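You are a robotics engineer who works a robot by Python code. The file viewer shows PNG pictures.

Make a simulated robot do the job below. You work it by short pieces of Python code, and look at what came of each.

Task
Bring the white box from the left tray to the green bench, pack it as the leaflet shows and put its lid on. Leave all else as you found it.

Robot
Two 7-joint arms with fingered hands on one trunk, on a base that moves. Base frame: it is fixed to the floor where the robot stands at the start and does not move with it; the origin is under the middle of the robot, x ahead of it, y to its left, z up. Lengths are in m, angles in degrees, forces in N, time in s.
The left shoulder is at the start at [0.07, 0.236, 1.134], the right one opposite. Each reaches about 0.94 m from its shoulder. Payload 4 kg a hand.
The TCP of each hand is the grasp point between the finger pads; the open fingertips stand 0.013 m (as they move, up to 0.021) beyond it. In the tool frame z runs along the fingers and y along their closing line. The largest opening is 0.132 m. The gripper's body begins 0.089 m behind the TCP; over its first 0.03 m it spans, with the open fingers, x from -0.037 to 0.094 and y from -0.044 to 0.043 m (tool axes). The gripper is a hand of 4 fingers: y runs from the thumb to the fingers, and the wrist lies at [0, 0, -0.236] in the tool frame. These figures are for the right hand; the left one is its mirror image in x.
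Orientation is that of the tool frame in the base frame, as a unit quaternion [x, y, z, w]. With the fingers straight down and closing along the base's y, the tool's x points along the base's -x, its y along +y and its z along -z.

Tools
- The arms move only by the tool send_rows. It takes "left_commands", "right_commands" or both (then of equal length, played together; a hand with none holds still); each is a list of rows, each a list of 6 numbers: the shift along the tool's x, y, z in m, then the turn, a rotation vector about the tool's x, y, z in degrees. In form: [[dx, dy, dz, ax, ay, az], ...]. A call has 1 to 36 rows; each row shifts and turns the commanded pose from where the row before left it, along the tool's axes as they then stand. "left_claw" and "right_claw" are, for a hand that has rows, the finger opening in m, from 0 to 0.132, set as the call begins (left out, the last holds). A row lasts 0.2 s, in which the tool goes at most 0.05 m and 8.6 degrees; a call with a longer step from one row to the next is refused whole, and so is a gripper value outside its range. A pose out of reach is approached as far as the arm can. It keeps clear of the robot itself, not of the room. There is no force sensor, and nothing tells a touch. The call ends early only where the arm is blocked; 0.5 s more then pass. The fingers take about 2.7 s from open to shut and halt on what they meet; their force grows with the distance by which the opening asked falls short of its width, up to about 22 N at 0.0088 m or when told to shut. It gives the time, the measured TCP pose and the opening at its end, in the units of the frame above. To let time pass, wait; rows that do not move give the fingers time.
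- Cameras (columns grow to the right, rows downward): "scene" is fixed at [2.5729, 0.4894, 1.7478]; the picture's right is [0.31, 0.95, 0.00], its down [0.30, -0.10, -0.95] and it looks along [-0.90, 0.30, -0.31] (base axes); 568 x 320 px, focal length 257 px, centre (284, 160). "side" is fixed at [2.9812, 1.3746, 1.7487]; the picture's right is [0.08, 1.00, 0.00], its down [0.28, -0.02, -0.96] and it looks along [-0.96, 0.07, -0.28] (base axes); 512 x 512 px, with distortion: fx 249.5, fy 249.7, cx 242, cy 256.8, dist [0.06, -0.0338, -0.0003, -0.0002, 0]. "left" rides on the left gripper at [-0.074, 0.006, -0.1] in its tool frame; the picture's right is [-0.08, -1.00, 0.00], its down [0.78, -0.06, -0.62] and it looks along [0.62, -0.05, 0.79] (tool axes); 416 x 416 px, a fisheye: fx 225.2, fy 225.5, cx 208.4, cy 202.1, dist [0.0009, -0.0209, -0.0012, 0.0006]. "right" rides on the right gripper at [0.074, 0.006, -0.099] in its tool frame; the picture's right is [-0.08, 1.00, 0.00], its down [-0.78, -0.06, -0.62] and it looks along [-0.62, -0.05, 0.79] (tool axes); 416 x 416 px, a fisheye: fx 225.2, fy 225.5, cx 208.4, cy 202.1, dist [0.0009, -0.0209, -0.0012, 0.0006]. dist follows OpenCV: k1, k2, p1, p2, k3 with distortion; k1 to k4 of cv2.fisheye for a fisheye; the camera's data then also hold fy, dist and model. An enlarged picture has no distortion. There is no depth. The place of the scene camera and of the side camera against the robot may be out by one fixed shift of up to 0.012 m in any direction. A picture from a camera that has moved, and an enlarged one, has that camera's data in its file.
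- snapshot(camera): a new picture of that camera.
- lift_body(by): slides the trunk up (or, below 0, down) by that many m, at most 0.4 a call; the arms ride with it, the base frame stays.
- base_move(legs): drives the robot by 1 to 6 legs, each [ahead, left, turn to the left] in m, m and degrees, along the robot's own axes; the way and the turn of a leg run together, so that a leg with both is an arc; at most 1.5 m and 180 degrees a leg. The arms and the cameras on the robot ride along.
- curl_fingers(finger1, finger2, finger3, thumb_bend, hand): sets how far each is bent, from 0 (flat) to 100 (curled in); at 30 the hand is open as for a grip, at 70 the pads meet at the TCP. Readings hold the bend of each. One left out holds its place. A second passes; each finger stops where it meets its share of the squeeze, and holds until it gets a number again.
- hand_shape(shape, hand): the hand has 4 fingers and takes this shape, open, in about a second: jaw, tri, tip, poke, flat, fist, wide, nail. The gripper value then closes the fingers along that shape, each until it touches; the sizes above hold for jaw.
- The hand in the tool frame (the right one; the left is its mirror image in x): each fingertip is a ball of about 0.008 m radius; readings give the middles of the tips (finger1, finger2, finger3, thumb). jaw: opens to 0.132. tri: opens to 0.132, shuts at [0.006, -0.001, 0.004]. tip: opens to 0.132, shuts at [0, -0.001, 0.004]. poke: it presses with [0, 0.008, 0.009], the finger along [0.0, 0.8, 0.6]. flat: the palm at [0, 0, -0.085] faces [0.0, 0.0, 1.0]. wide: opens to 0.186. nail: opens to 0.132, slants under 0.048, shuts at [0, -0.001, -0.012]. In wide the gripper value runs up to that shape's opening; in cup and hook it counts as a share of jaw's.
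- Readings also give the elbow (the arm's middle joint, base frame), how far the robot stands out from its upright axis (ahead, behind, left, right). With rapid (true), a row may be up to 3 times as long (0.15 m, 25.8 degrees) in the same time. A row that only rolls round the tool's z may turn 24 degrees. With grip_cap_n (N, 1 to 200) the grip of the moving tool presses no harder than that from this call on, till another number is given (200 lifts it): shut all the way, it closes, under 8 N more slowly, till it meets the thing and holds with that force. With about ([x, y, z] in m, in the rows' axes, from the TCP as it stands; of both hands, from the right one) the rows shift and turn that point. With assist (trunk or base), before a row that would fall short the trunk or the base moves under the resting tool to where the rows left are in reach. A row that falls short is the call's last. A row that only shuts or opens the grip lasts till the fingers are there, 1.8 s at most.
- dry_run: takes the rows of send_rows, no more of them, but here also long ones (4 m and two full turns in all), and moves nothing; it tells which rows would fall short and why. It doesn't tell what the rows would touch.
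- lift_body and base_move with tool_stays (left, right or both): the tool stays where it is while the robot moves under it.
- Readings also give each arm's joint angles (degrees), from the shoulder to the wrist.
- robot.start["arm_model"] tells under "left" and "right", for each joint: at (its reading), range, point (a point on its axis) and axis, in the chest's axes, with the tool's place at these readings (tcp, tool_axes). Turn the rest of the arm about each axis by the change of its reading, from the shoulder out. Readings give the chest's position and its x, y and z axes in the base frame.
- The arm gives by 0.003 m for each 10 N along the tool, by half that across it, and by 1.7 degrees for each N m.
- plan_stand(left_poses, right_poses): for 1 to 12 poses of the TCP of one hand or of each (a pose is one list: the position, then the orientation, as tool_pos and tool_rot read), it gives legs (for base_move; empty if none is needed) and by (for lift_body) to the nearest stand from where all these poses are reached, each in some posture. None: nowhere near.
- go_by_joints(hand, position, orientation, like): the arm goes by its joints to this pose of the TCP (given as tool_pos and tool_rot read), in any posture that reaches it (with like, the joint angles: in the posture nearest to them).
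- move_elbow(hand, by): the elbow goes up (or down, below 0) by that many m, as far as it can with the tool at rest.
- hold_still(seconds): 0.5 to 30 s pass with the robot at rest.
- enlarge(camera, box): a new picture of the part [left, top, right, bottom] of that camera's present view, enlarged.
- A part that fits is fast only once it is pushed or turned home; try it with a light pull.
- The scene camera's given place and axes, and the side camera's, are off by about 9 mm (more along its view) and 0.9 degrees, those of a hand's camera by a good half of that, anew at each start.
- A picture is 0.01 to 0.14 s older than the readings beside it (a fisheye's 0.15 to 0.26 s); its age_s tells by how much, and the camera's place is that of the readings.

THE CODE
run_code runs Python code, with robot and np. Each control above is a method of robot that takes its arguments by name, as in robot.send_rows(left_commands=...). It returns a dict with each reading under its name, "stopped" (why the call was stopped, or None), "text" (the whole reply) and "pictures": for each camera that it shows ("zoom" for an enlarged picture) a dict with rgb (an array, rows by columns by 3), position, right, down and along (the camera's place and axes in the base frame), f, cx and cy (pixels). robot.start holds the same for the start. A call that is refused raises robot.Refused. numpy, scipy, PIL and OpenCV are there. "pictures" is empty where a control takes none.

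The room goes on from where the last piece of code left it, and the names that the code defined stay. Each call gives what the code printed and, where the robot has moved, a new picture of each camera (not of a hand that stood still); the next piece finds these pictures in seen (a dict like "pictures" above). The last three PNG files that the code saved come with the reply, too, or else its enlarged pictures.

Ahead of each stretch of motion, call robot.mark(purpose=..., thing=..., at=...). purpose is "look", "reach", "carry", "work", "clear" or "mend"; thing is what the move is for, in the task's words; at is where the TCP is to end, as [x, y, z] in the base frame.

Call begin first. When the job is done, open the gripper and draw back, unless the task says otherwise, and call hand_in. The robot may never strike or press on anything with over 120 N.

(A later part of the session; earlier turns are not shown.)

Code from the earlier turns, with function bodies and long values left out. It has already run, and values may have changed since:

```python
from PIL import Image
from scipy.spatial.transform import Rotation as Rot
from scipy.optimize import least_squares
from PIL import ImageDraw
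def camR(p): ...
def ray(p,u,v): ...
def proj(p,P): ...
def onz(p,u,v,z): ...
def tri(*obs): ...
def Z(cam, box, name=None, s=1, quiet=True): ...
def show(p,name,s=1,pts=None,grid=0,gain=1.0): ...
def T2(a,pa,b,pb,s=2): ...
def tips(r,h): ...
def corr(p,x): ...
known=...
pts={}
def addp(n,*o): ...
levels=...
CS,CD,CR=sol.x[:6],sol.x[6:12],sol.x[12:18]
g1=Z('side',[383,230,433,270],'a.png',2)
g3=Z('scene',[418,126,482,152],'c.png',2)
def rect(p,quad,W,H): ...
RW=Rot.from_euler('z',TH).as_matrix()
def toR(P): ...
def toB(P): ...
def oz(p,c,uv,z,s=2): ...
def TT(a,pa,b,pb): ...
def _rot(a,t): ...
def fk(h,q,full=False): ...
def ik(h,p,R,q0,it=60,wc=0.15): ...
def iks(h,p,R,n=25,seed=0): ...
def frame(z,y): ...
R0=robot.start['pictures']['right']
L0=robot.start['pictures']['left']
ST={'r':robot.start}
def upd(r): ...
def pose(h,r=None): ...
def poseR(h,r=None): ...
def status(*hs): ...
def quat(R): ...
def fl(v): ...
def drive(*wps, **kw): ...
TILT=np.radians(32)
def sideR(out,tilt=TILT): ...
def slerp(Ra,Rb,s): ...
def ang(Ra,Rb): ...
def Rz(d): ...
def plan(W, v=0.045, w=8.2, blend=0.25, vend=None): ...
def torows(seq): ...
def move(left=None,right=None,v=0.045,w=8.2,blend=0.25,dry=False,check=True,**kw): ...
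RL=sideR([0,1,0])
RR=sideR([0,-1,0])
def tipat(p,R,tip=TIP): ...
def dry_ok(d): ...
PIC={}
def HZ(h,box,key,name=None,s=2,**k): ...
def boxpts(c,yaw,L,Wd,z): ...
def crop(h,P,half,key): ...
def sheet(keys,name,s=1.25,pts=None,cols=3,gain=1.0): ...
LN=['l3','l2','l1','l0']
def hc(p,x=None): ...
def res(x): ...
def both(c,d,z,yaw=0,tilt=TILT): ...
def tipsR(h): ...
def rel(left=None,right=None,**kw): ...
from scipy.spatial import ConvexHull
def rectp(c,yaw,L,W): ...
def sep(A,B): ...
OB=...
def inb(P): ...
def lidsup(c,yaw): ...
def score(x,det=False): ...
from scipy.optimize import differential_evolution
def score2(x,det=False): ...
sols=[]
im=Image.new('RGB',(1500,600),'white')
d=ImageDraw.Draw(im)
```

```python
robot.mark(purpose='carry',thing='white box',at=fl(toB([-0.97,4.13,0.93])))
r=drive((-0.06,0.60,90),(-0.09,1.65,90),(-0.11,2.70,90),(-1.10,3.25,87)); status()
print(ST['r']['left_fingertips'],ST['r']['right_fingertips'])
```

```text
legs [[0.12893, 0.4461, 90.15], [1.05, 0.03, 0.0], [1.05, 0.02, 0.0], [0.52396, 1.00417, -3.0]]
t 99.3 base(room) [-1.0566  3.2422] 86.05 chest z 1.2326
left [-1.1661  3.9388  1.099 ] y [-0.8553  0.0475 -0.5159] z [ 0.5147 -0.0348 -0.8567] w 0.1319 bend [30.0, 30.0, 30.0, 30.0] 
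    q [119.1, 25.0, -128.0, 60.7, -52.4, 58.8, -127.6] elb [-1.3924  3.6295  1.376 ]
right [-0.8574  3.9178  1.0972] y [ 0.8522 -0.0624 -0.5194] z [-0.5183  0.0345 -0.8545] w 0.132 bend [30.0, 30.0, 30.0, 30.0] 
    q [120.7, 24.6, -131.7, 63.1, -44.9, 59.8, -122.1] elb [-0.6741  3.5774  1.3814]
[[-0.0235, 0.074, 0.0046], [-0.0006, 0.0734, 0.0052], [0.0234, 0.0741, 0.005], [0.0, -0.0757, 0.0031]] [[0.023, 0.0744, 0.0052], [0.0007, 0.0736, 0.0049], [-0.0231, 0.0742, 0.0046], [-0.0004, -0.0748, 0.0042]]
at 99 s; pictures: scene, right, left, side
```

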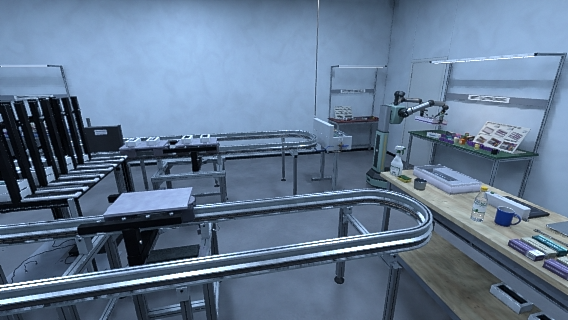

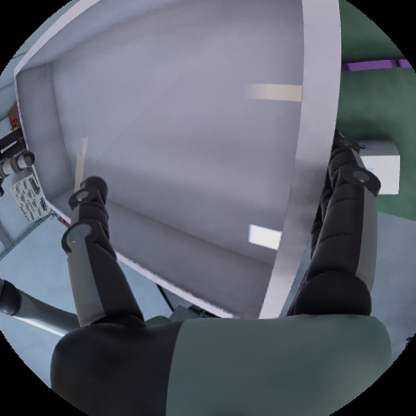

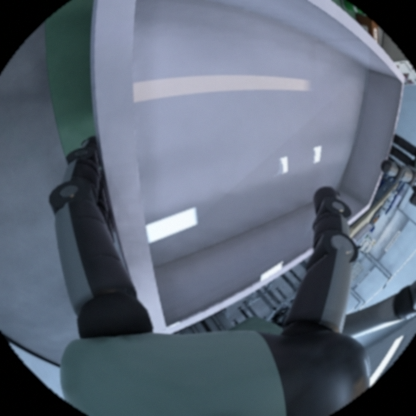

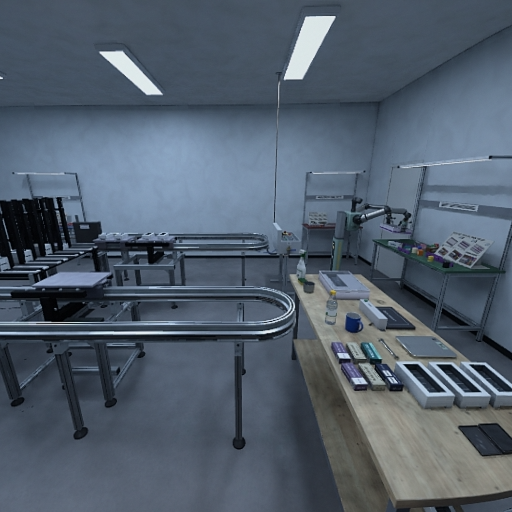

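```python
tp2=np.vstack([tips(ST['r'],'left'),tips(ST['r'],'right')])
hs2=Z('scene',[408,100,462,136]); hd2=Z('side',[372,205,422,255])
tl=tipsR('left')[1]; tr=tipsR('right')[1]; cB=(tl+tr)/2; yawB=np.degrees(np.arctan2(*(tr-tl)[1::-1])); print(cB,yawB,np.linalg.norm(tr-tl))
def rect3(c,yaw,L,W,z): return toB(np.c_[rectp(c,yaw,L,W),np.full(4,z)])
PP=np.vstack([tp2,rect3(cB,yawB,0.428,0.265,cB[2]+0.052),rect3(cB,yawB,0.418,0.254,cB[2]-0.028)])
show(corr(hs2,CS),'a.png',2,PP,gain=1.4); show(corr(hd2,CD),'b.png',2,PP,gain=1.4)
p=HZ('right',[310,20,416,230],'r3'); 
mp=toB([[-0.8557,3.7639,0.9139],[-0.6693,3.8073,0.9138],[-0.6866,3.8601,0.916],[-0.8687,3.8205,0.9145],[-0.775,3.9454,0.895],[-0.71,3.971,0.895]])
show(hc(p),'c.png',2,mp,gain=1.3)
```

```text
[-1.0116  3.9284  1.0557] -3.824257088512214 0.42999820259535754
at 99 s; pictures: a.png, b.png, c.png
```

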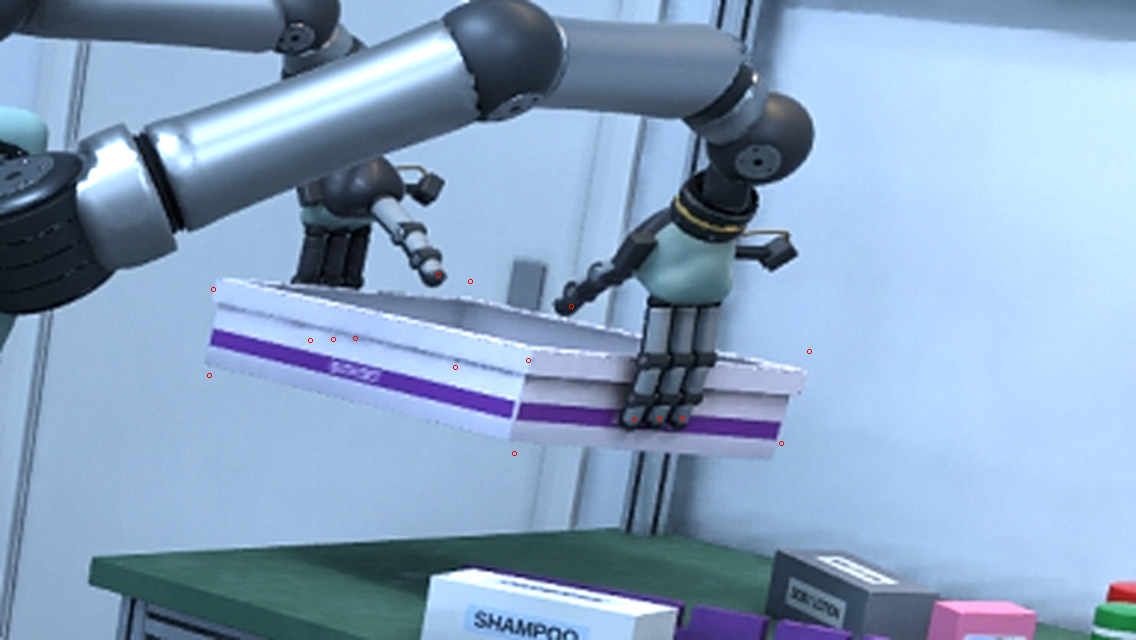

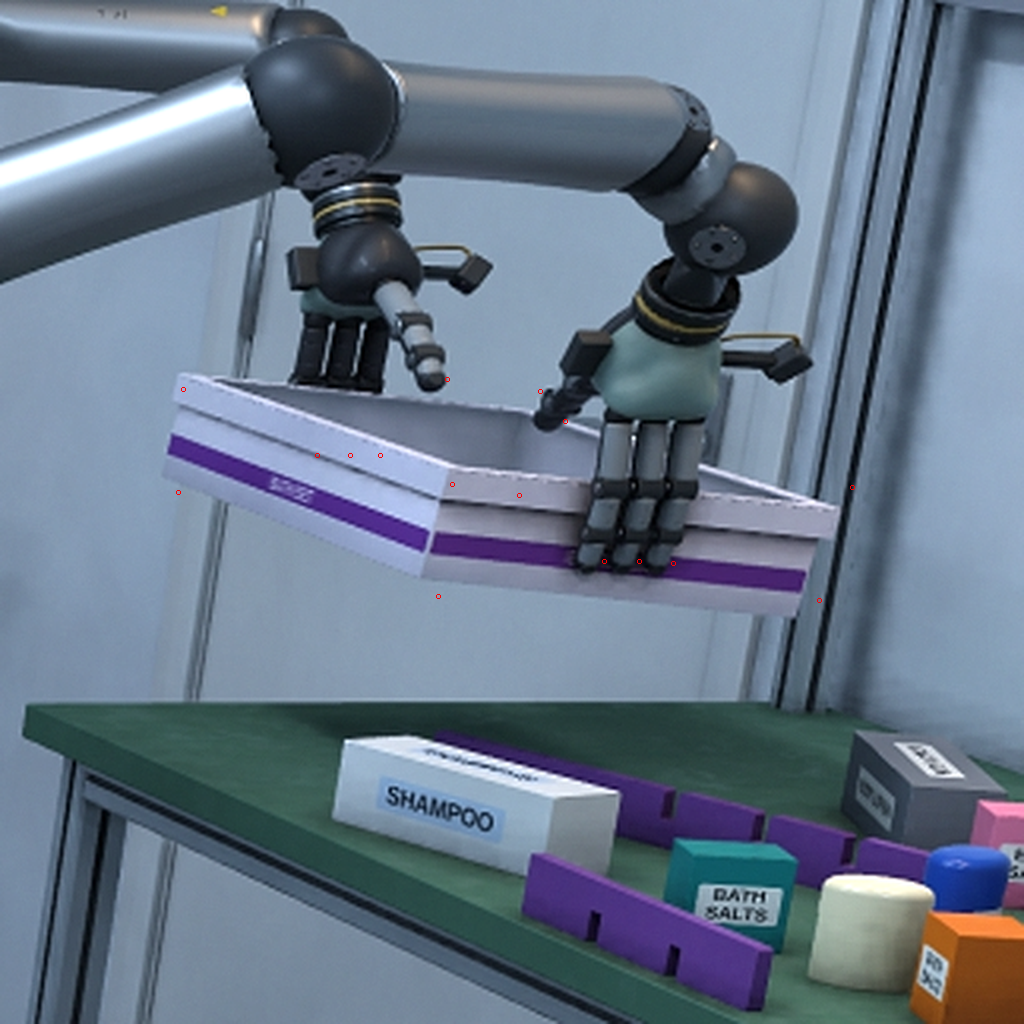

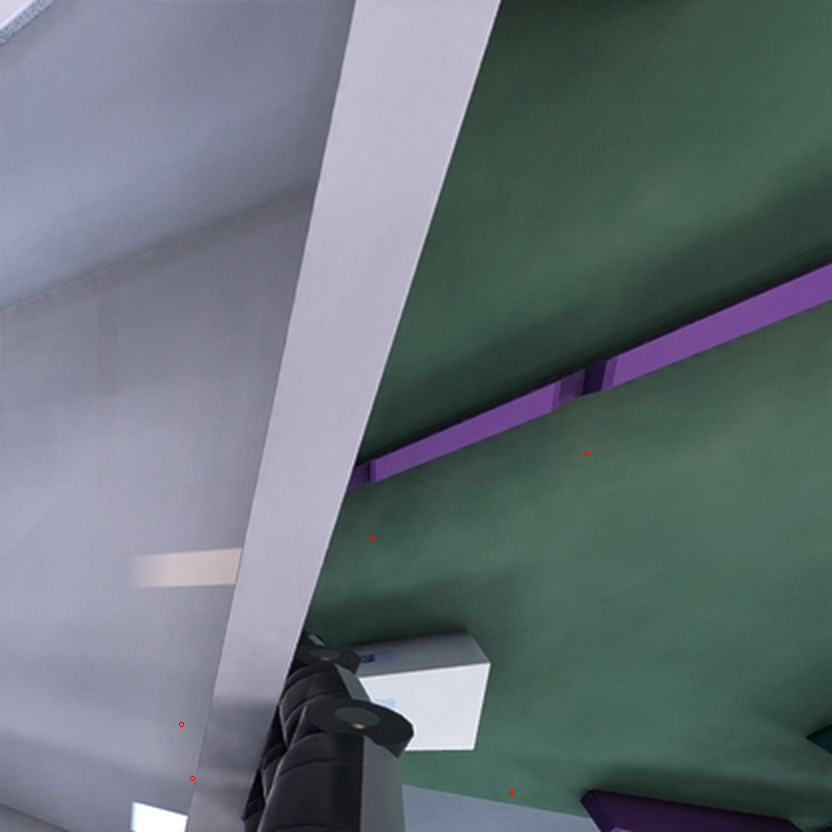

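```python
known+=[('s',hs2,(567,305),tp2[7]),('s',hs2,(433,274),tp2[3]),('s',hs2,(657,420),tp2[5]),('d',hd2,(546,418),tp2[7]),('d',hd2,(431,377),tp2[3]),('d',hd2,(625,563),tp2[5])]
r3c=hc(PIC['r3'])
pts['shTBR']=[('s',g3,(410,234)),('d',g1,(396,378)),('h',r3c,(490,662))]
pts['shTFR']=[('s',g3,(372,242)),('d',g1,(330,390)),('h',r3c,(475,750))]
pts['L1s2']=[('s',g3,(504,247)),('d',g1,(547,401)),('h',r3c,(583,381))]
pts['l2']=pts['l2'][:2]; pts['l3']=pts['l3'][:2]; pts['t2']=pts['t2'][:2]
lid_fix=dict(zip(LN,toB(boxpts(np.array([0.8304,0.2348,1.0566]),-0.22,0.4277,0.2648,0))))
names=list(pts); P0=np.array([tri(*[(o[1],o[2][0]/2,o[2][1]/2) for o in pts[n]])[0] for n in names])
def res(x):
    c={'s':x[:6],'d':x[6:12],'h':np.zeros(6)}; P=x[12:].reshape(-1,3); r=[]
    for k,p,uv,X in known: r+=list((proj(corr(p,c[k]),X)[0]*2-uv)/2.5)
    for i,n in enumerate(names):
        for k,p,uv in pts[n]: r+=list((proj(corr(p,c[k]),P[i])[0]*2-uv)/(6 if k=='h' else 1.5))
    for L in levels:
        z=P[[names.index(n) for n in L],2]; r+=list((z-z.mean())/0.001)
    for n in LN: r+=list((P[names.index(n)]-lid_fix[n])/0.002)
    r+=list(x[:3]/0.009)+list(x[3:6]/0.55)+list(x[6:9]/0.009)+list(x[9:12]/0.55)
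    return np.array(r)
sol=least_squares(res,np.r_[CS,CD,P0.ravel()],loss='soft_l1')
CS,CD=sol.x[:6],sol.x[6:12]; print(CS,CD,np.sqrt(np.mean(sol.fun**2))); print(sol.fun[:28].round(1))
PW=dict(zip(names,sol.x[12:].reshape(-1,3)))
for n in names[11:28]+names[-3:]: print(n,toR(PW[n]))
ZB=PW['bench front -x'][2]
for n,pa,pb in [('sham TFL',(165,201),(113,327)),('L1 left top',(197,193),(207,317)),('grey TFL',(512,179),(638,317)),('grey TFR',(602,219),(700,375)),('grey TBR',(671,220),(793,381)),('post',(353,158),(553,291))]: print(n,TT(g3,pa,g1,pb))
for n,pa,pb in [('lid near R',(524,349),(447,468)),('lid far R',(806,370),(838,508)),('lid near L',(218,279),(178,374))]: print(n,TT(hs2,pa,hd2,pb))
```

```text
[ 0.0135  0.0009 -0.0077 -0.2234  0.6298 -0.2319] [ 0.0039 -0.0022 -0.0051 -0.3224  0.0548 -0.7598] 0.4966498485805855
[ 0.3  0.3  0.1 -0.7  0.2 -0.3 -0.1 -1.1 -0.2  0.3 -0.2 -0.2 -0.3  0.1 -0.5 -0.4  0.2  0.2  0.5  0.2 -0.8 -1.   1.3  0.9  0.3  0.7 -0.8 -1.3]
bench front -x [-1.2759  3.7563  0.8462]
bench front +x [0.271  3.7523 0.8463]
bench back +x [0.2687 4.3807 0.8463]
bench back -x [-1.2858  4.3853  0.8459]
leaf TL [-0.3376  4.2335  1.1497]
leaf TR [0.2169 4.2275 1.1491]
leaf BR [0.2239 4.0489 0.8553]
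shampoo top front L [-0.8751  3.7813  0.9072]
black top [0.1644 3.8336 0.9131]
yellow top [-0.0522  3.8233  0.9111]
orange [-0.3308  3.8841  0.9136]
cream [-0.4253  3.8799  0.9145]
red [-0.6729  4.3233  0.9115]
div1 L [-0.611   3.7728  0.886 ]
div1 R [-0.3648  3.7821  0.8884]
door handle [-1.604   4.3339  1.0158]
table corner [0.5302 2.1032 0.8965]
shTBR [-0.7077  3.8843  0.9095]
shTFR [-0.6909  3.8314  0.9066]
L1s2 [-0.7209  3.9956  0.89  ]
sham TFL (array([-0.878 ,  3.7875,  0.9075]), [0.0009, 0.0009])
L1 left top (array([-0.9833,  3.9136,  0.8892]), [0.0008, 0.0008])
grey TFL (array([-0.893 ,  4.1612,  0.9081]), [0.0015, 0.0015])
grey TFR (array([-0.7347,  4.1042,  0.9051]), [0.0001, 0.0001])
grey TBR (array([-0.709 ,  4.1492,  0.907 ]), [0.0002, 0.0002])
post (array([-1.2658,  4.341 ,  0.8463]), [0.0003, 0.0003])
lid near R (array([-0.8323,  3.8023,  1.1132]), [0.0005, 0.0005])
lid far R (array([-0.7902,  4.0518,  1.0916]), [0.0005, 0.0005])
lid near L (array([-1.2319,  3.8153,  1.1184]), [0.0007, 0.0007])
at 99 s; pictures: none, as the robot has not moved
```

```python
MOUNT={}
for h in('left','right'):
    p=robot.start['pictures'][h]; t,R=pose(h,robot.start); MOUNT[h]=(R.T@(p['position']-t),R.T@camR(p))
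    p=seen[h]; t,R=pose(h); print(h,MOUNT[h][0],R.T@(p['position']-t),ang(MOUNT[h][1],R.T@camR(p)))
CMD={}; VAR={h:[1.0,0.05] for h in('left','right')}; LOADED={'left':True,'right':True}
hd=86.05+0.15
for h,R in(('left',RL),('right',RR)):
    R=Rz(hd)@R; o=R[:,1].copy(); o[2]=0; o/=np.linalg.norm(o); CMD[h]=(poseR(h)[0]-o*0.004,R)
def filt(h):
    if LOADED[h]: return
    p,R=CMD[h]; pm,Rm=poseR(h); vp,vr=VAR[h]
    if np.linalg.norm(pm-p)>0.007 or ang(R,Rm)>1.5: print('!',h,'far from its aim',((pm-p)*1000).round(1),round(ang(R,Rm),2)); return
    kp=vp/(vp+1.0); kr=vr/(vr+0.05); CMD[h]=(p+kp*(pm-p),slerp(R,Rm,kr)); VAR[h]=[vp*(1-kp),vr*(1-kr)]
def ride(r0):
    a=r0['robot x, y, heading']; b=ST['r']['robot x, y, heading']; D=Rz(b[2]-a[2])
    for h in CMD:
        p0_,_=poseR(h,r0); p1_,_=poseR(h); p,R=CMD[h]
        if LOADED[h]: CMD[h]=(p1_+D@(p-p0_),D@R)
        else: CMD[h]=(p1_,D@R); VAR[h]=[1.0,VAR[h][1]+0.03]; Rm=poseR(h)[1]; kr=VAR[h][1]/(VAR[h][1]+0.05); CMD[h]=(p1_,slerp(D@R,Rm,kr)); VAR[h][1]*=1-kr
_drive=drive
def go(*wps): r0=ST['r']; r=_drive(*wps); ride(r0); return r
def lift(by): r0=ST['r']; r=upd(robot.lift_body(by=by)); ride(r0); return r
def move(left=None,right=None,v=0.045,w=8.2,blend=0.25,dry=False,check=True,pad=0,**kw):
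    W={h:x for h,x in(('left',left),('right',right)) if x is not None}
    global poseR
    keep=poseR; poseR=lambda h,r=None:CMD[h]
    try: S=plan(W,v,w,blend)
    finally: poseR=keep
    rows={h:torows(S[h])+[[0.]*6]*pad for h in S}; N=len(next(iter(rows.values())))
    if dry or check:
        d=robot.dry_run(**{h+'_commands':rows[h][:36] for h in rows}); ST['dry']=d
        if dry: print(N,'rows;',d['text'].split('\n')[0] if dry_ok(d) else d['text']); return S
        if not dry_ok(d): print('DRY:',d['text']); raise RuntimeError('dry run falls short')
    k=int(np.ceil(N/36)); m=int(np.ceil(N/k))
    for i in range(0,N,m):
        r=upd(robot.send_rows(**{h+'_commands':rows[h][i:i+m] for h in rows},**kw)); kw={a:b for a,b in kw.items() if 'claw' not in a}
        if r.get('stopped'): break
    for h in S:
        p,R=poseR(h); print(h,N,'rows, off',((p-S[h][-1][0])*1000).round(1),'mm',round(ang(R,S[h][-1][1]),2),'deg w',r[h+'_grip_width'])
        if r.get('stopped'): CMD[h]=(p,R); VAR[h]=[1.0,0.05]
        else:
            d=np.linalg.norm(S[h][-1][0]-S[h][0][0]); CMD[h]=S[h][-1]; VAR[h]=[VAR[h][0]+0.03+2*d,VAR[h][1]+0.002]; filt(h)
    if r.get('stopped'): print(r['text'][:600]); raise RuntimeError('stopped: '+str(r['stopped']))
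    return r
def rel(left=None,right=None,**kw):
    a={}
    for h,ds in(('left',left),('right',right)):
        if ds is None: continue
        p,R=CMD[h]; a[h]=[(p+d,R) for d in np.atleast_2d(ds)]
    return move(**a,**kw)
go((-1.195,3.44,86.3)); lift(-0.08); status()
tl=tipsR('left')[1]; tr=tipsR('right')[1]; cB=(tl+tr)/2; yawB=np.degrees(np.arctan2(*(tr-tl)[1::-1])); print(cB,yawB,np.linalg.norm(tr-tl))
```

```text
left [-0.0739  0.0055 -0.1008] [-0.0738  0.0057 -0.099 ] 0.17635533695700462
right [ 0.0756  0.0055 -0.0987] [ 0.0731  0.0051 -0.0988] 0.258268555107961
legs [[0.18817, 0.15127, 0.25]]
t 110.0 base(room) [-1.1917  3.4367] 86.45 chest z 1.1523
left [-1.309   4.1369  1.0182] y [-0.8565  0.0403 -0.5146] z [ 0.5135 -0.0343 -0.8574] w 0.1319 bend [30.0, 30.0, 30.0, 30.0] 
    q [119.4, 24.9, -128.6, 60.7, -52.1, 59.1, -127.3] elb [-1.5279  3.8262  1.2947]
right [-0.9967  4.1156  1.0181] y [ 0.8539 -0.061  -0.5168] z [-0.5157  0.0341 -0.8561] w 0.1318 bend [30.0, 30.0, 30.0, 30.0] 
    q [120.8, 24.4, -132.1, 62.9, -44.9, 60.1, -121.9] elb [-0.814   3.7762  1.3012]
[-1.1527  4.1258  0.9756] -3.6439551493778004 0.43345089796363045
at 110 s; pictures: scene, right, left, side
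```

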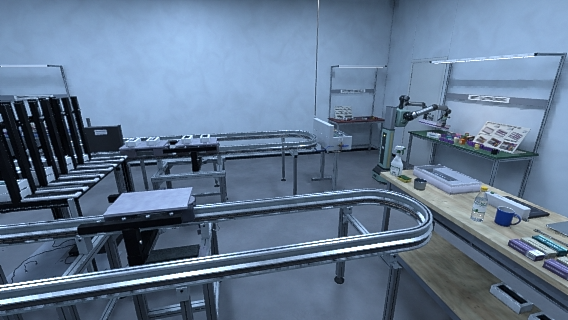

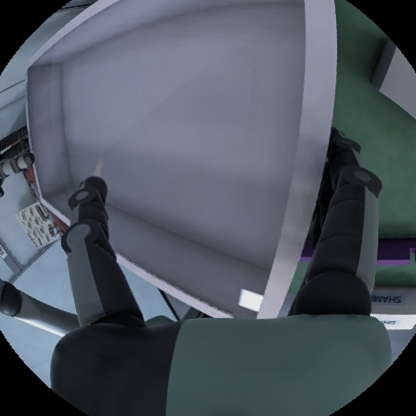

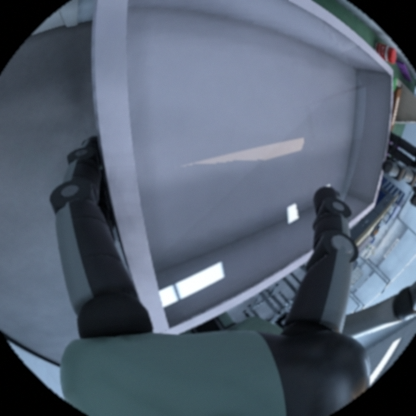

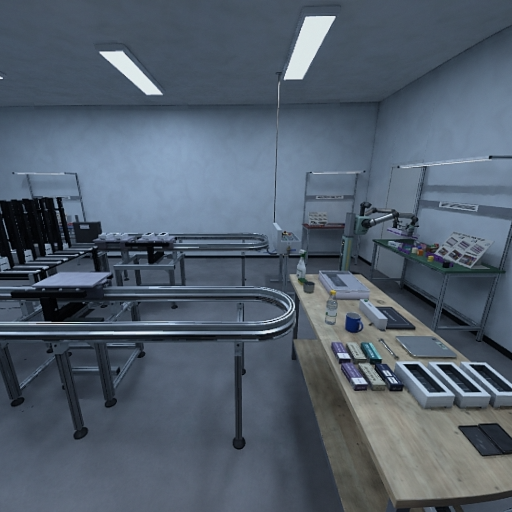

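```python
hs3=Z('scene',[408,112,462,146],'a.png',2); hd3=Z('side',[376,215,422,261],'b.png',2)
p=HZ('right',[320,20,416,130],'r4'); show(hc(p),'c.png',2,toB([[-0.893,4.1612,0.9081],[-0.875,4.218,0.908],[-0.893,4.1612,0.847]]),gain=1.4)
```

```text
at 110 s; pictures: a.png, b.png, c.png
```

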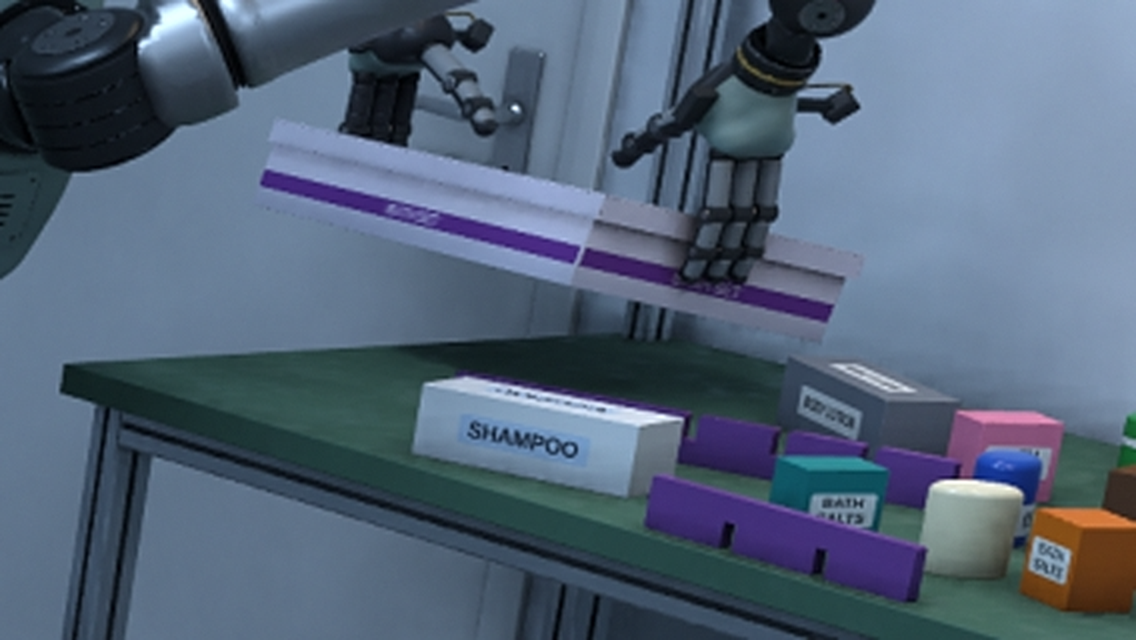

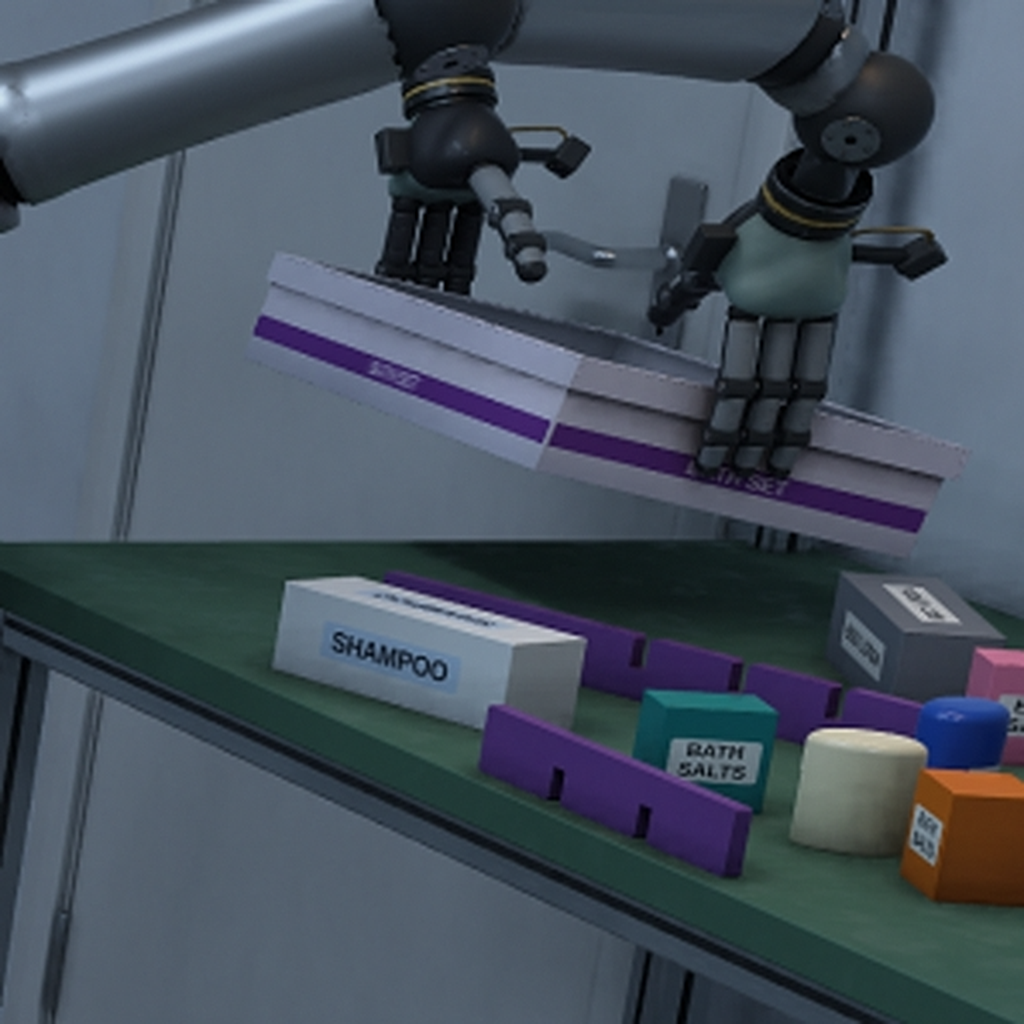

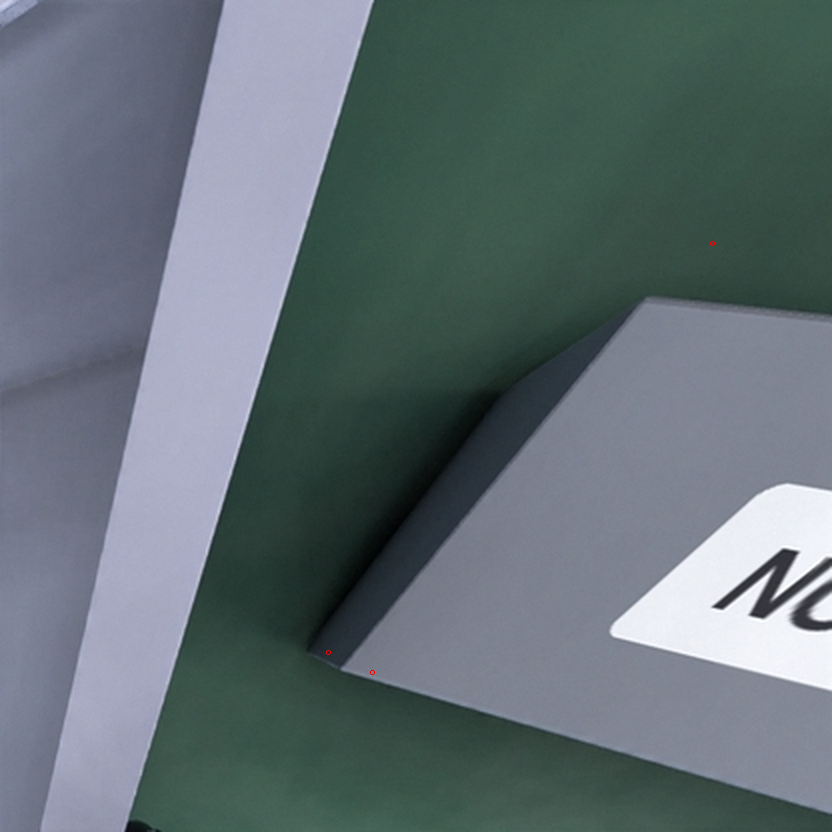

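```python
obs=[(hs3,CS,{0:(275,118),1:(604,194),2:(864,256),5:(575,288),6:(822,340)}),(hd3,CD,{0:(276,252),1:(583,355),2:(970,449),4:(247,356),5:(535,469),6:(911,555)})]
def boxc(x):
    R=Rot.from_euler('ZXY',x[3:6],degrees=True).as_matrix()
    L=np.vstack([np.c_[rectp((0,0),0,0.428,0.265),np.full(4,0.08)],np.c_[rectp((0,0),0,0.418,0.254),np.zeros(4)]])
    return L@R.T+x[:3]
def res(x):
    P=toB(boxc(x)); r=[]
    for p,c,d in obs:
        for i,uv in d.items(): r+=list((proj(corr(p,c),P[i])[0]*2-uv)/1.5)
    return np.r_[r,(x[3]-yawB)/0.3]
s=least_squares(res,np.r_[cB[:2],0.94,yawB,-10,0]); print(s.x,s.fun.round(1)); XB=s.x; print(boxc(XB))
Rb=Rot.from_euler('ZXY',XB[3:6],degrees=True).as_matrix(); print('tips in box',(tl-XB[:3])@Rb,(tr-XB[:3])@Rb)
print('grey',oz(hc(PIC['r4']),np.zeros(6),(341,670),0.908),oz(hc(PIC['r4']),np.zeros(6),(647,298),0.908))
```

```text
[ -1.1547   4.1227   0.9386  -3.3837 -12.9003   0.0646] [ 1.3 -0.3  1.3 -0.7  1.4 -2.6 -1.9 -1.8 -1.1  0.3  0.8 -0.3 -0.8  1.1 -0.3 -1.2 -0.4  1.4  2.3  1.5 -2.4  1.6  0.9]
[[-1.3748  4.0243  1.0464]
 [-0.9476  3.9989  1.0459]
 [-0.9323  4.2568  0.9867]
 [-1.3596  4.2822  0.9872]
 [-1.3706  4.0115  0.9671]
 [-0.9534  3.9868  0.9667]
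 [-0.9388  4.2339  0.91  ]
 [-1.356   4.2587  0.9104]]
tips in box [-0.2149 -0.0042  0.0365] [ 0.2185 -0.0062  0.0371]
grey [-0.8992  4.1625  0.908 ] [-0.8792  4.2139  0.908 ]
at 110 s; pictures: none, as the robot has not moved
```

```python
def rigid(dR,c0,c1):
    return {h:(c1+dR@(CMD[h][0]-c0),dR@CMD[h][1]) for h in CMD}
ax=Rz(-3.6)@np.array([1.,0,0]); dR=Rot.from_rotvec(ax*np.radians(12.9)).as_matrix()
c0=cB; tgt=np.array([-1.160,4.163,0.847+0.037])
A=rigid(dR,c0,tgt+[0,-0.008,0.055]); B=rigid(dR,c0,tgt+[0,0,0.012]); C=rigid(dR,c0,tgt+[0,0,-0.002])
move(left=[A['left'],B['left'],C['left']],right=[A['right'],B['right'],C['right']],v=[0.02,0.015,0.005],w=4); status()
print(tipsR('left'),tipsR('right'))
hs3=Z('scene',[408,112,462,146],'a.png',2); hd3=Z('side',[376,215,422,261],'b.png',2)
```

```text
left 10 rows, off [-4.8 -1.1  1.5] mm 1.44 deg w 0.1316
right 10 rows, off [ 3.5  1.  -1.4] mm 1.17 deg w 0.1318
t 112.5 base(room) [-1.1917  3.4367] 86.45 chest z 1.1523
left [-1.3178  4.1633  0.9253] y [-0.8517  0.1563 -0.5001] z [ 0.5212  0.1555 -0.8391] w 0.1316 bend [30.0, 30.0, 30.0, 30.0] 
    q [110.3, 33.7, -123.5, 71.1, -39.8, 37.2, -129.3] elb [-1.5774  3.8273  1.2414]
right [-1.0052  4.1447  0.922 ] y [ 0.862   0.0545 -0.504 ] z [-0.5022  0.2273 -0.8343] w 0.1318 bend [30.0, 30.0, 30.0, 30.0] 
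    q [111.9, 31.0, -127.4, 72.9, -33.7, 36.6, -123.8] elb [-0.7782  3.7756  1.249 ]
[[-1.3766  4.1978  0.8896]
 [-1.3784  4.1756  0.8841]
 [-1.3796  4.1528  0.879 ]
 [-1.2517  4.1519  0.9606]] [[-0.9427  4.1722  0.8857]
 [-0.9428  4.1494  0.8801]
 [-0.9455  4.1285  0.8749]
 [-1.0724  4.1418  0.9568]]
at 113 s; pictures: scene, right, left, side, a.png, b.png
```

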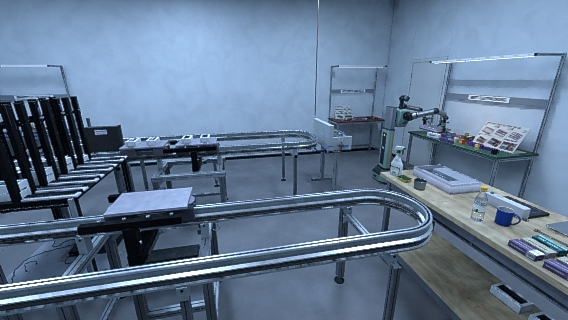

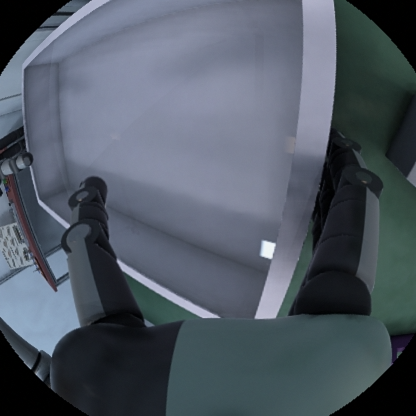

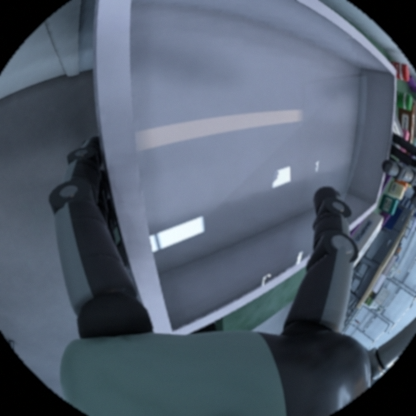

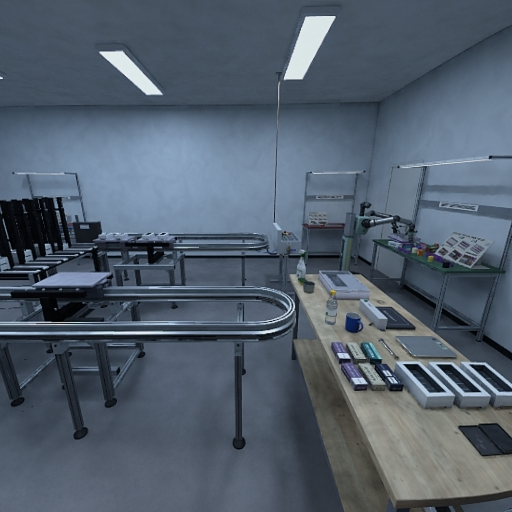

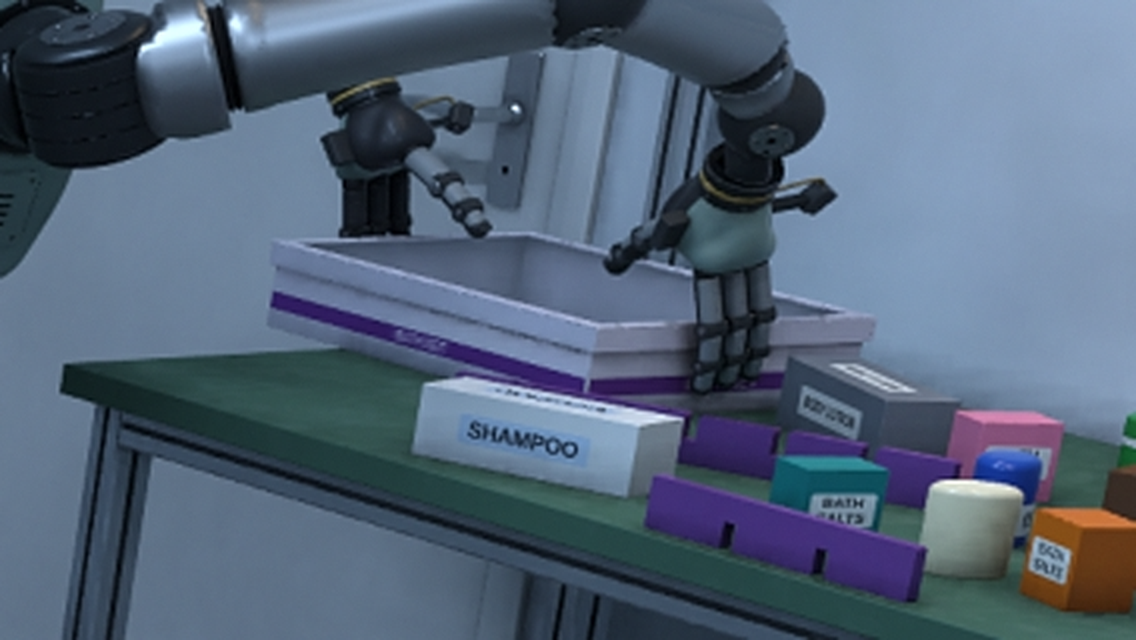

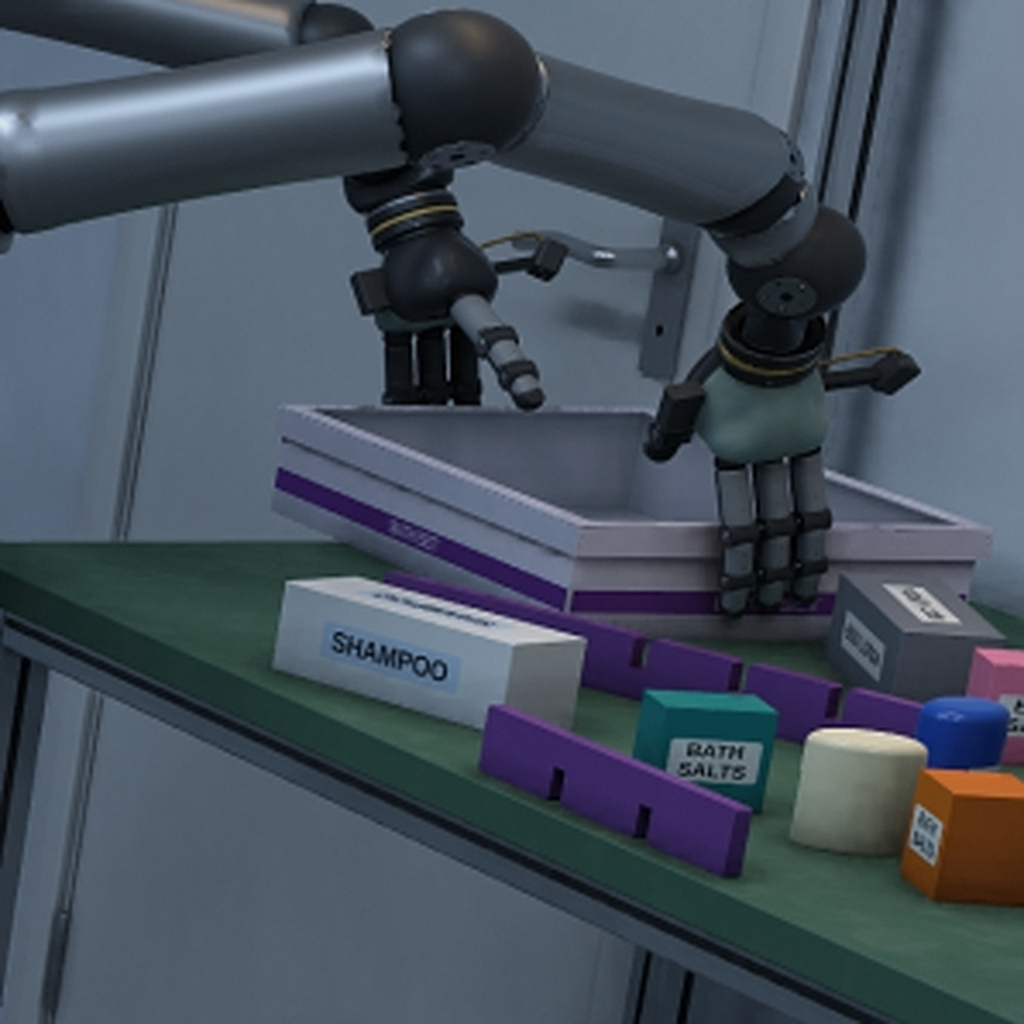

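```python
obs=[(hs3,CS,{0:(273,240),1:(596,326),2:(877,316),3:(527,232),4:(268,327)}),(hd3,CD,{0:(281,406),1:(580,525),2:(993,531),3:(648,408),4:(271,510)})]
s=least_squares(res,np.r_[tgt[:2],0.85,yawB,0,0]); print(s.x,s.fun.round(1)); XB=s.x; print(boxc(XB))
```

```text
[-1.1637  4.1686  0.8483 -3.3923 -0.1682  0.0236] [ 0.   0.2  1.2  0.4 -1.5  0.2  0.9 -0.2  0.3 -1.1 -1.3 -0.6  0.4  0.  -1.3 -0.5  0.1  0.8  1.4  0.8  0.8]
[[-1.3851  4.0493  0.9288]
 [-0.9579  4.0239  0.9286]
 [-0.9422  4.2885  0.9278]
 [-1.3694  4.3138  0.928 ]
 [-1.3798  4.0542  0.8488]
 [-0.9626  4.0295  0.8486]
 [-0.9475  4.283   0.8479]
 [-1.3648  4.3078  0.848 ]]
at 113 s; pictures: none, as the robot has not moved
```

```python
BOX=dict(c=np.array([-1.1625,4.166,0.848]),yaw=-3.5)
def ends(c,yaw,d,z,dl=0,dr=0,tilt=TILT):
    a=Rz(yaw)@np.array([1.,0,0]); b=Rz(yaw)@np.array([0,1.,0]); c=np.array([c[0],c[1],z])
    return tipat(c-a*d+b*dl,sideR(-a,tilt)),tipat(c+a*d+b*dr,sideR(a,tilt))
a_=Rz(BOX['yaw'])@np.array([1.,0,0])
robot.mark(purpose='reach',thing='lid',at=fl(toB(ends(BOX['c'],BOX['yaw'],0.22,0.917)[1][0])))
o1=((CMD['left'][0]-a_*0.017,CMD['left'][1]),(CMD['right'][0]+a_*0.017,CMD['right'][1]))
o2=ends(BOX['c'],BOX['yaw'],0.230,0.917,0.01,-0.02)
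LOADED.update(left=False,right=False); VAR['left']=[3.,0.06]; VAR['right']=[3.,0.06]
move(left=[o1[0],o2[0]],right=[o1[1],o2[1]],v=[0.01,0.025],w=6); status()
print(tipsR('left'),tipsR('right'))
```

```text
left 5 rows, off [-2.7 -0.4  1.4] mm 0.92 deg w 0.1316
right 5 rows, off [ 2.7 -0.2 -0.9] mm 0.89 deg w 0.1316
t 114.2 base(room) [-1.1917  3.4367] 86.45 chest z 1.1523
left [-1.3341  4.186   0.9619] y [-0.8539  0.0435 -0.5186] z [ 0.5175 -0.0336 -0.855 ] w 0.1316 bend [30.0, 30.0, 30.0, 30.0] 
    q [109.3, 17.4, -136.9, 40.9, -44.8, 69.1, -131.2] elb [-1.487   3.8559  1.2421]
right [-0.9914  4.1355  0.9596] y [ 0.8514 -0.0612 -0.5209] z [-0.5195  0.0385 -0.8536] w 0.1316 bend [30.0, 30.0, 30.0, 30.0] 
    q [113.6, 22.9, -132.5, 57.5, -41.2, 58.7, -123.5] elb [-0.8205  3.7941  1.2673]
[[-1.3933  4.2117  0.9195]
 [-1.395   4.189   0.9192]
 [-1.3961  4.1657  0.9193]
 [-1.2679  4.1826  0.9985]] [[-0.9297  4.1541  0.9169]
 [-0.9315  4.1308  0.917 ]
 [-0.932   4.1089  0.9166]
 [-1.0579  4.1406  0.9955]]
at 114 s; pictures: scene, right, left, side
```

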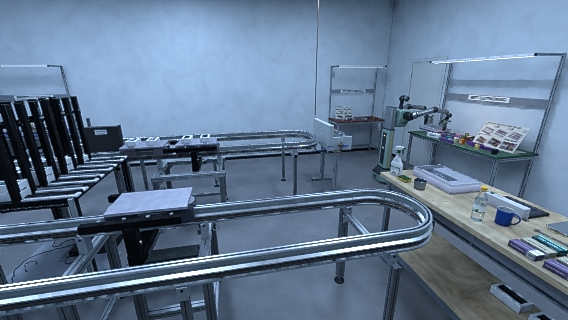

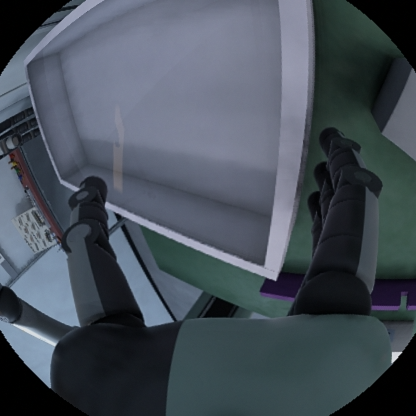

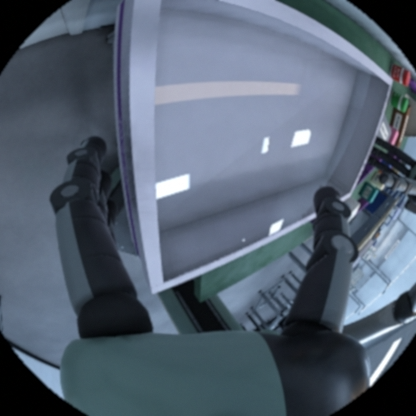

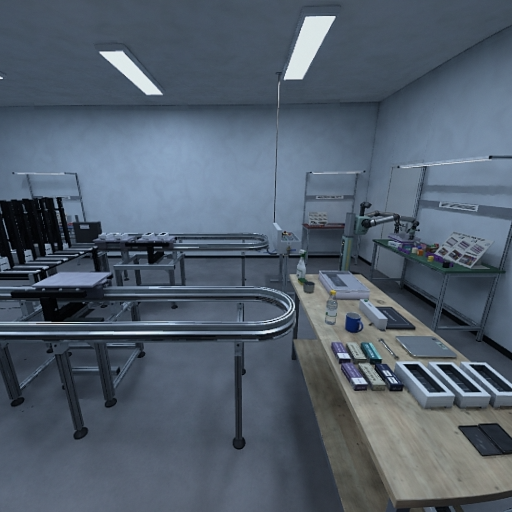

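```python
MS={'left':[],'right':[]}
for h in MS:
    MS[h].append(MOUNT[h]); 
    p=seen[h]; t,R=pose(h); MS[h].append((R.T@(p['position']-t),R.T@camR(p)))
for k,p in PIC.items():
    if k in('r1','l1','r2l3','l2l2','r3','r4'): t,R=p['tool']; MS[p['hand']].append((R.T@(p['position']-t),R.T@camR(p)))
for h in MS: print(h,[m[0] for m in MS[h]],Rot.from_matrix([m[1] for m in MS[h]]).mean().as_matrix().T)
Rm={h:Rot.from_matrix([m[1] for m in MS[h]]).mean().as_matrix() for h in MS}
Mx=np.diag([-1,1,1.]); Rl_=Mx@Rm['left']@np.diag([-1,1,1.]); print(ang(Rl_,Rm['right']))
Rr=Rot.from_matrix([Rl_,Rm['right']]).mean([len(MS['left']),len(MS['right'])]).as_matrix()
MOUNT={'right':(np.array([0.074,0.006,-0.0995]),Rr),'left':(np.array([-0.074,0.006,-0.0995]),Mx@Rr@Mx)}
def campose(h,p):
    R=camR(p)@MOUNT[h][1].T; return toR(p['position']-R@MOUNT[h][0]),RW.T@R
def resync(h):
    p=robot.snapshot(camera=h)['pictures'][h]; a=campose(h,p); b=poseR(h); CMD[h]=((a[0]+b[0])/2,slerp(a[1],b[1],0.5)); VAR[h]=[0.5,0.025]
    print(h,'cam-vs-reading',((a[0]-b[0])*1000).round(1),round(ang(a[1],b[1]),2))
for h in MS:
    resync(h); resync(h)
p=HZ('right',[230,230,330,330],'r5a'); p=HZ('right',[10,40,110,200],'r5b'); p=HZ('left',[130,225,230,325],'l5a'); p=HZ('left',[310,60,410,210],'l5b')
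sheet(['r5a','r5b','l5a','l5b'],'a.png',1.5,rect3(BOX['c'],BOX['yaw'],0.428,0.265,0.928),cols=2,gain=1.3)
```

```text
left [array([-0.0739,  0.0055, -0.1008]), array([-0.0729,  0.005 , -0.1004]), array([-0.075 ,  0.0042, -0.0995]), array([-0.076 ,  0.0048, -0.1003])] [[-0.0765 -0.9971 -0.    ]
 [ 0.7847 -0.0602 -0.617 ]
 [ 0.6152 -0.0472  0.787 ]]
right [array([ 0.0756,  0.0055, -0.0987]), array([ 0.0748,  0.0052, -0.0985]), array([ 0.0748,  0.0044, -0.1006]), array([ 0.0751,  0.0087, -0.099 ]), array([ 0.0731,  0.0051, -0.0988]), array([ 0.0744,  0.0053, -0.0982])] [[-0.0775  0.997  -0.0001]
 [-0.7851 -0.0611 -0.6164]
 [-0.6146 -0.0477  0.7874]]
0.06998429451499151
left cam-vs-reading [ 0.3 -1.1  1.3] 0.11
left cam-vs-reading [ 0.3 -1.1  1.3] 0.11
right cam-vs-reading [-1.2  0.9 -0.4] 0.11
right cam-vs-reading [-1.2  0.9 -0.4] 0.11
at 114 s; pictures: a.png
```

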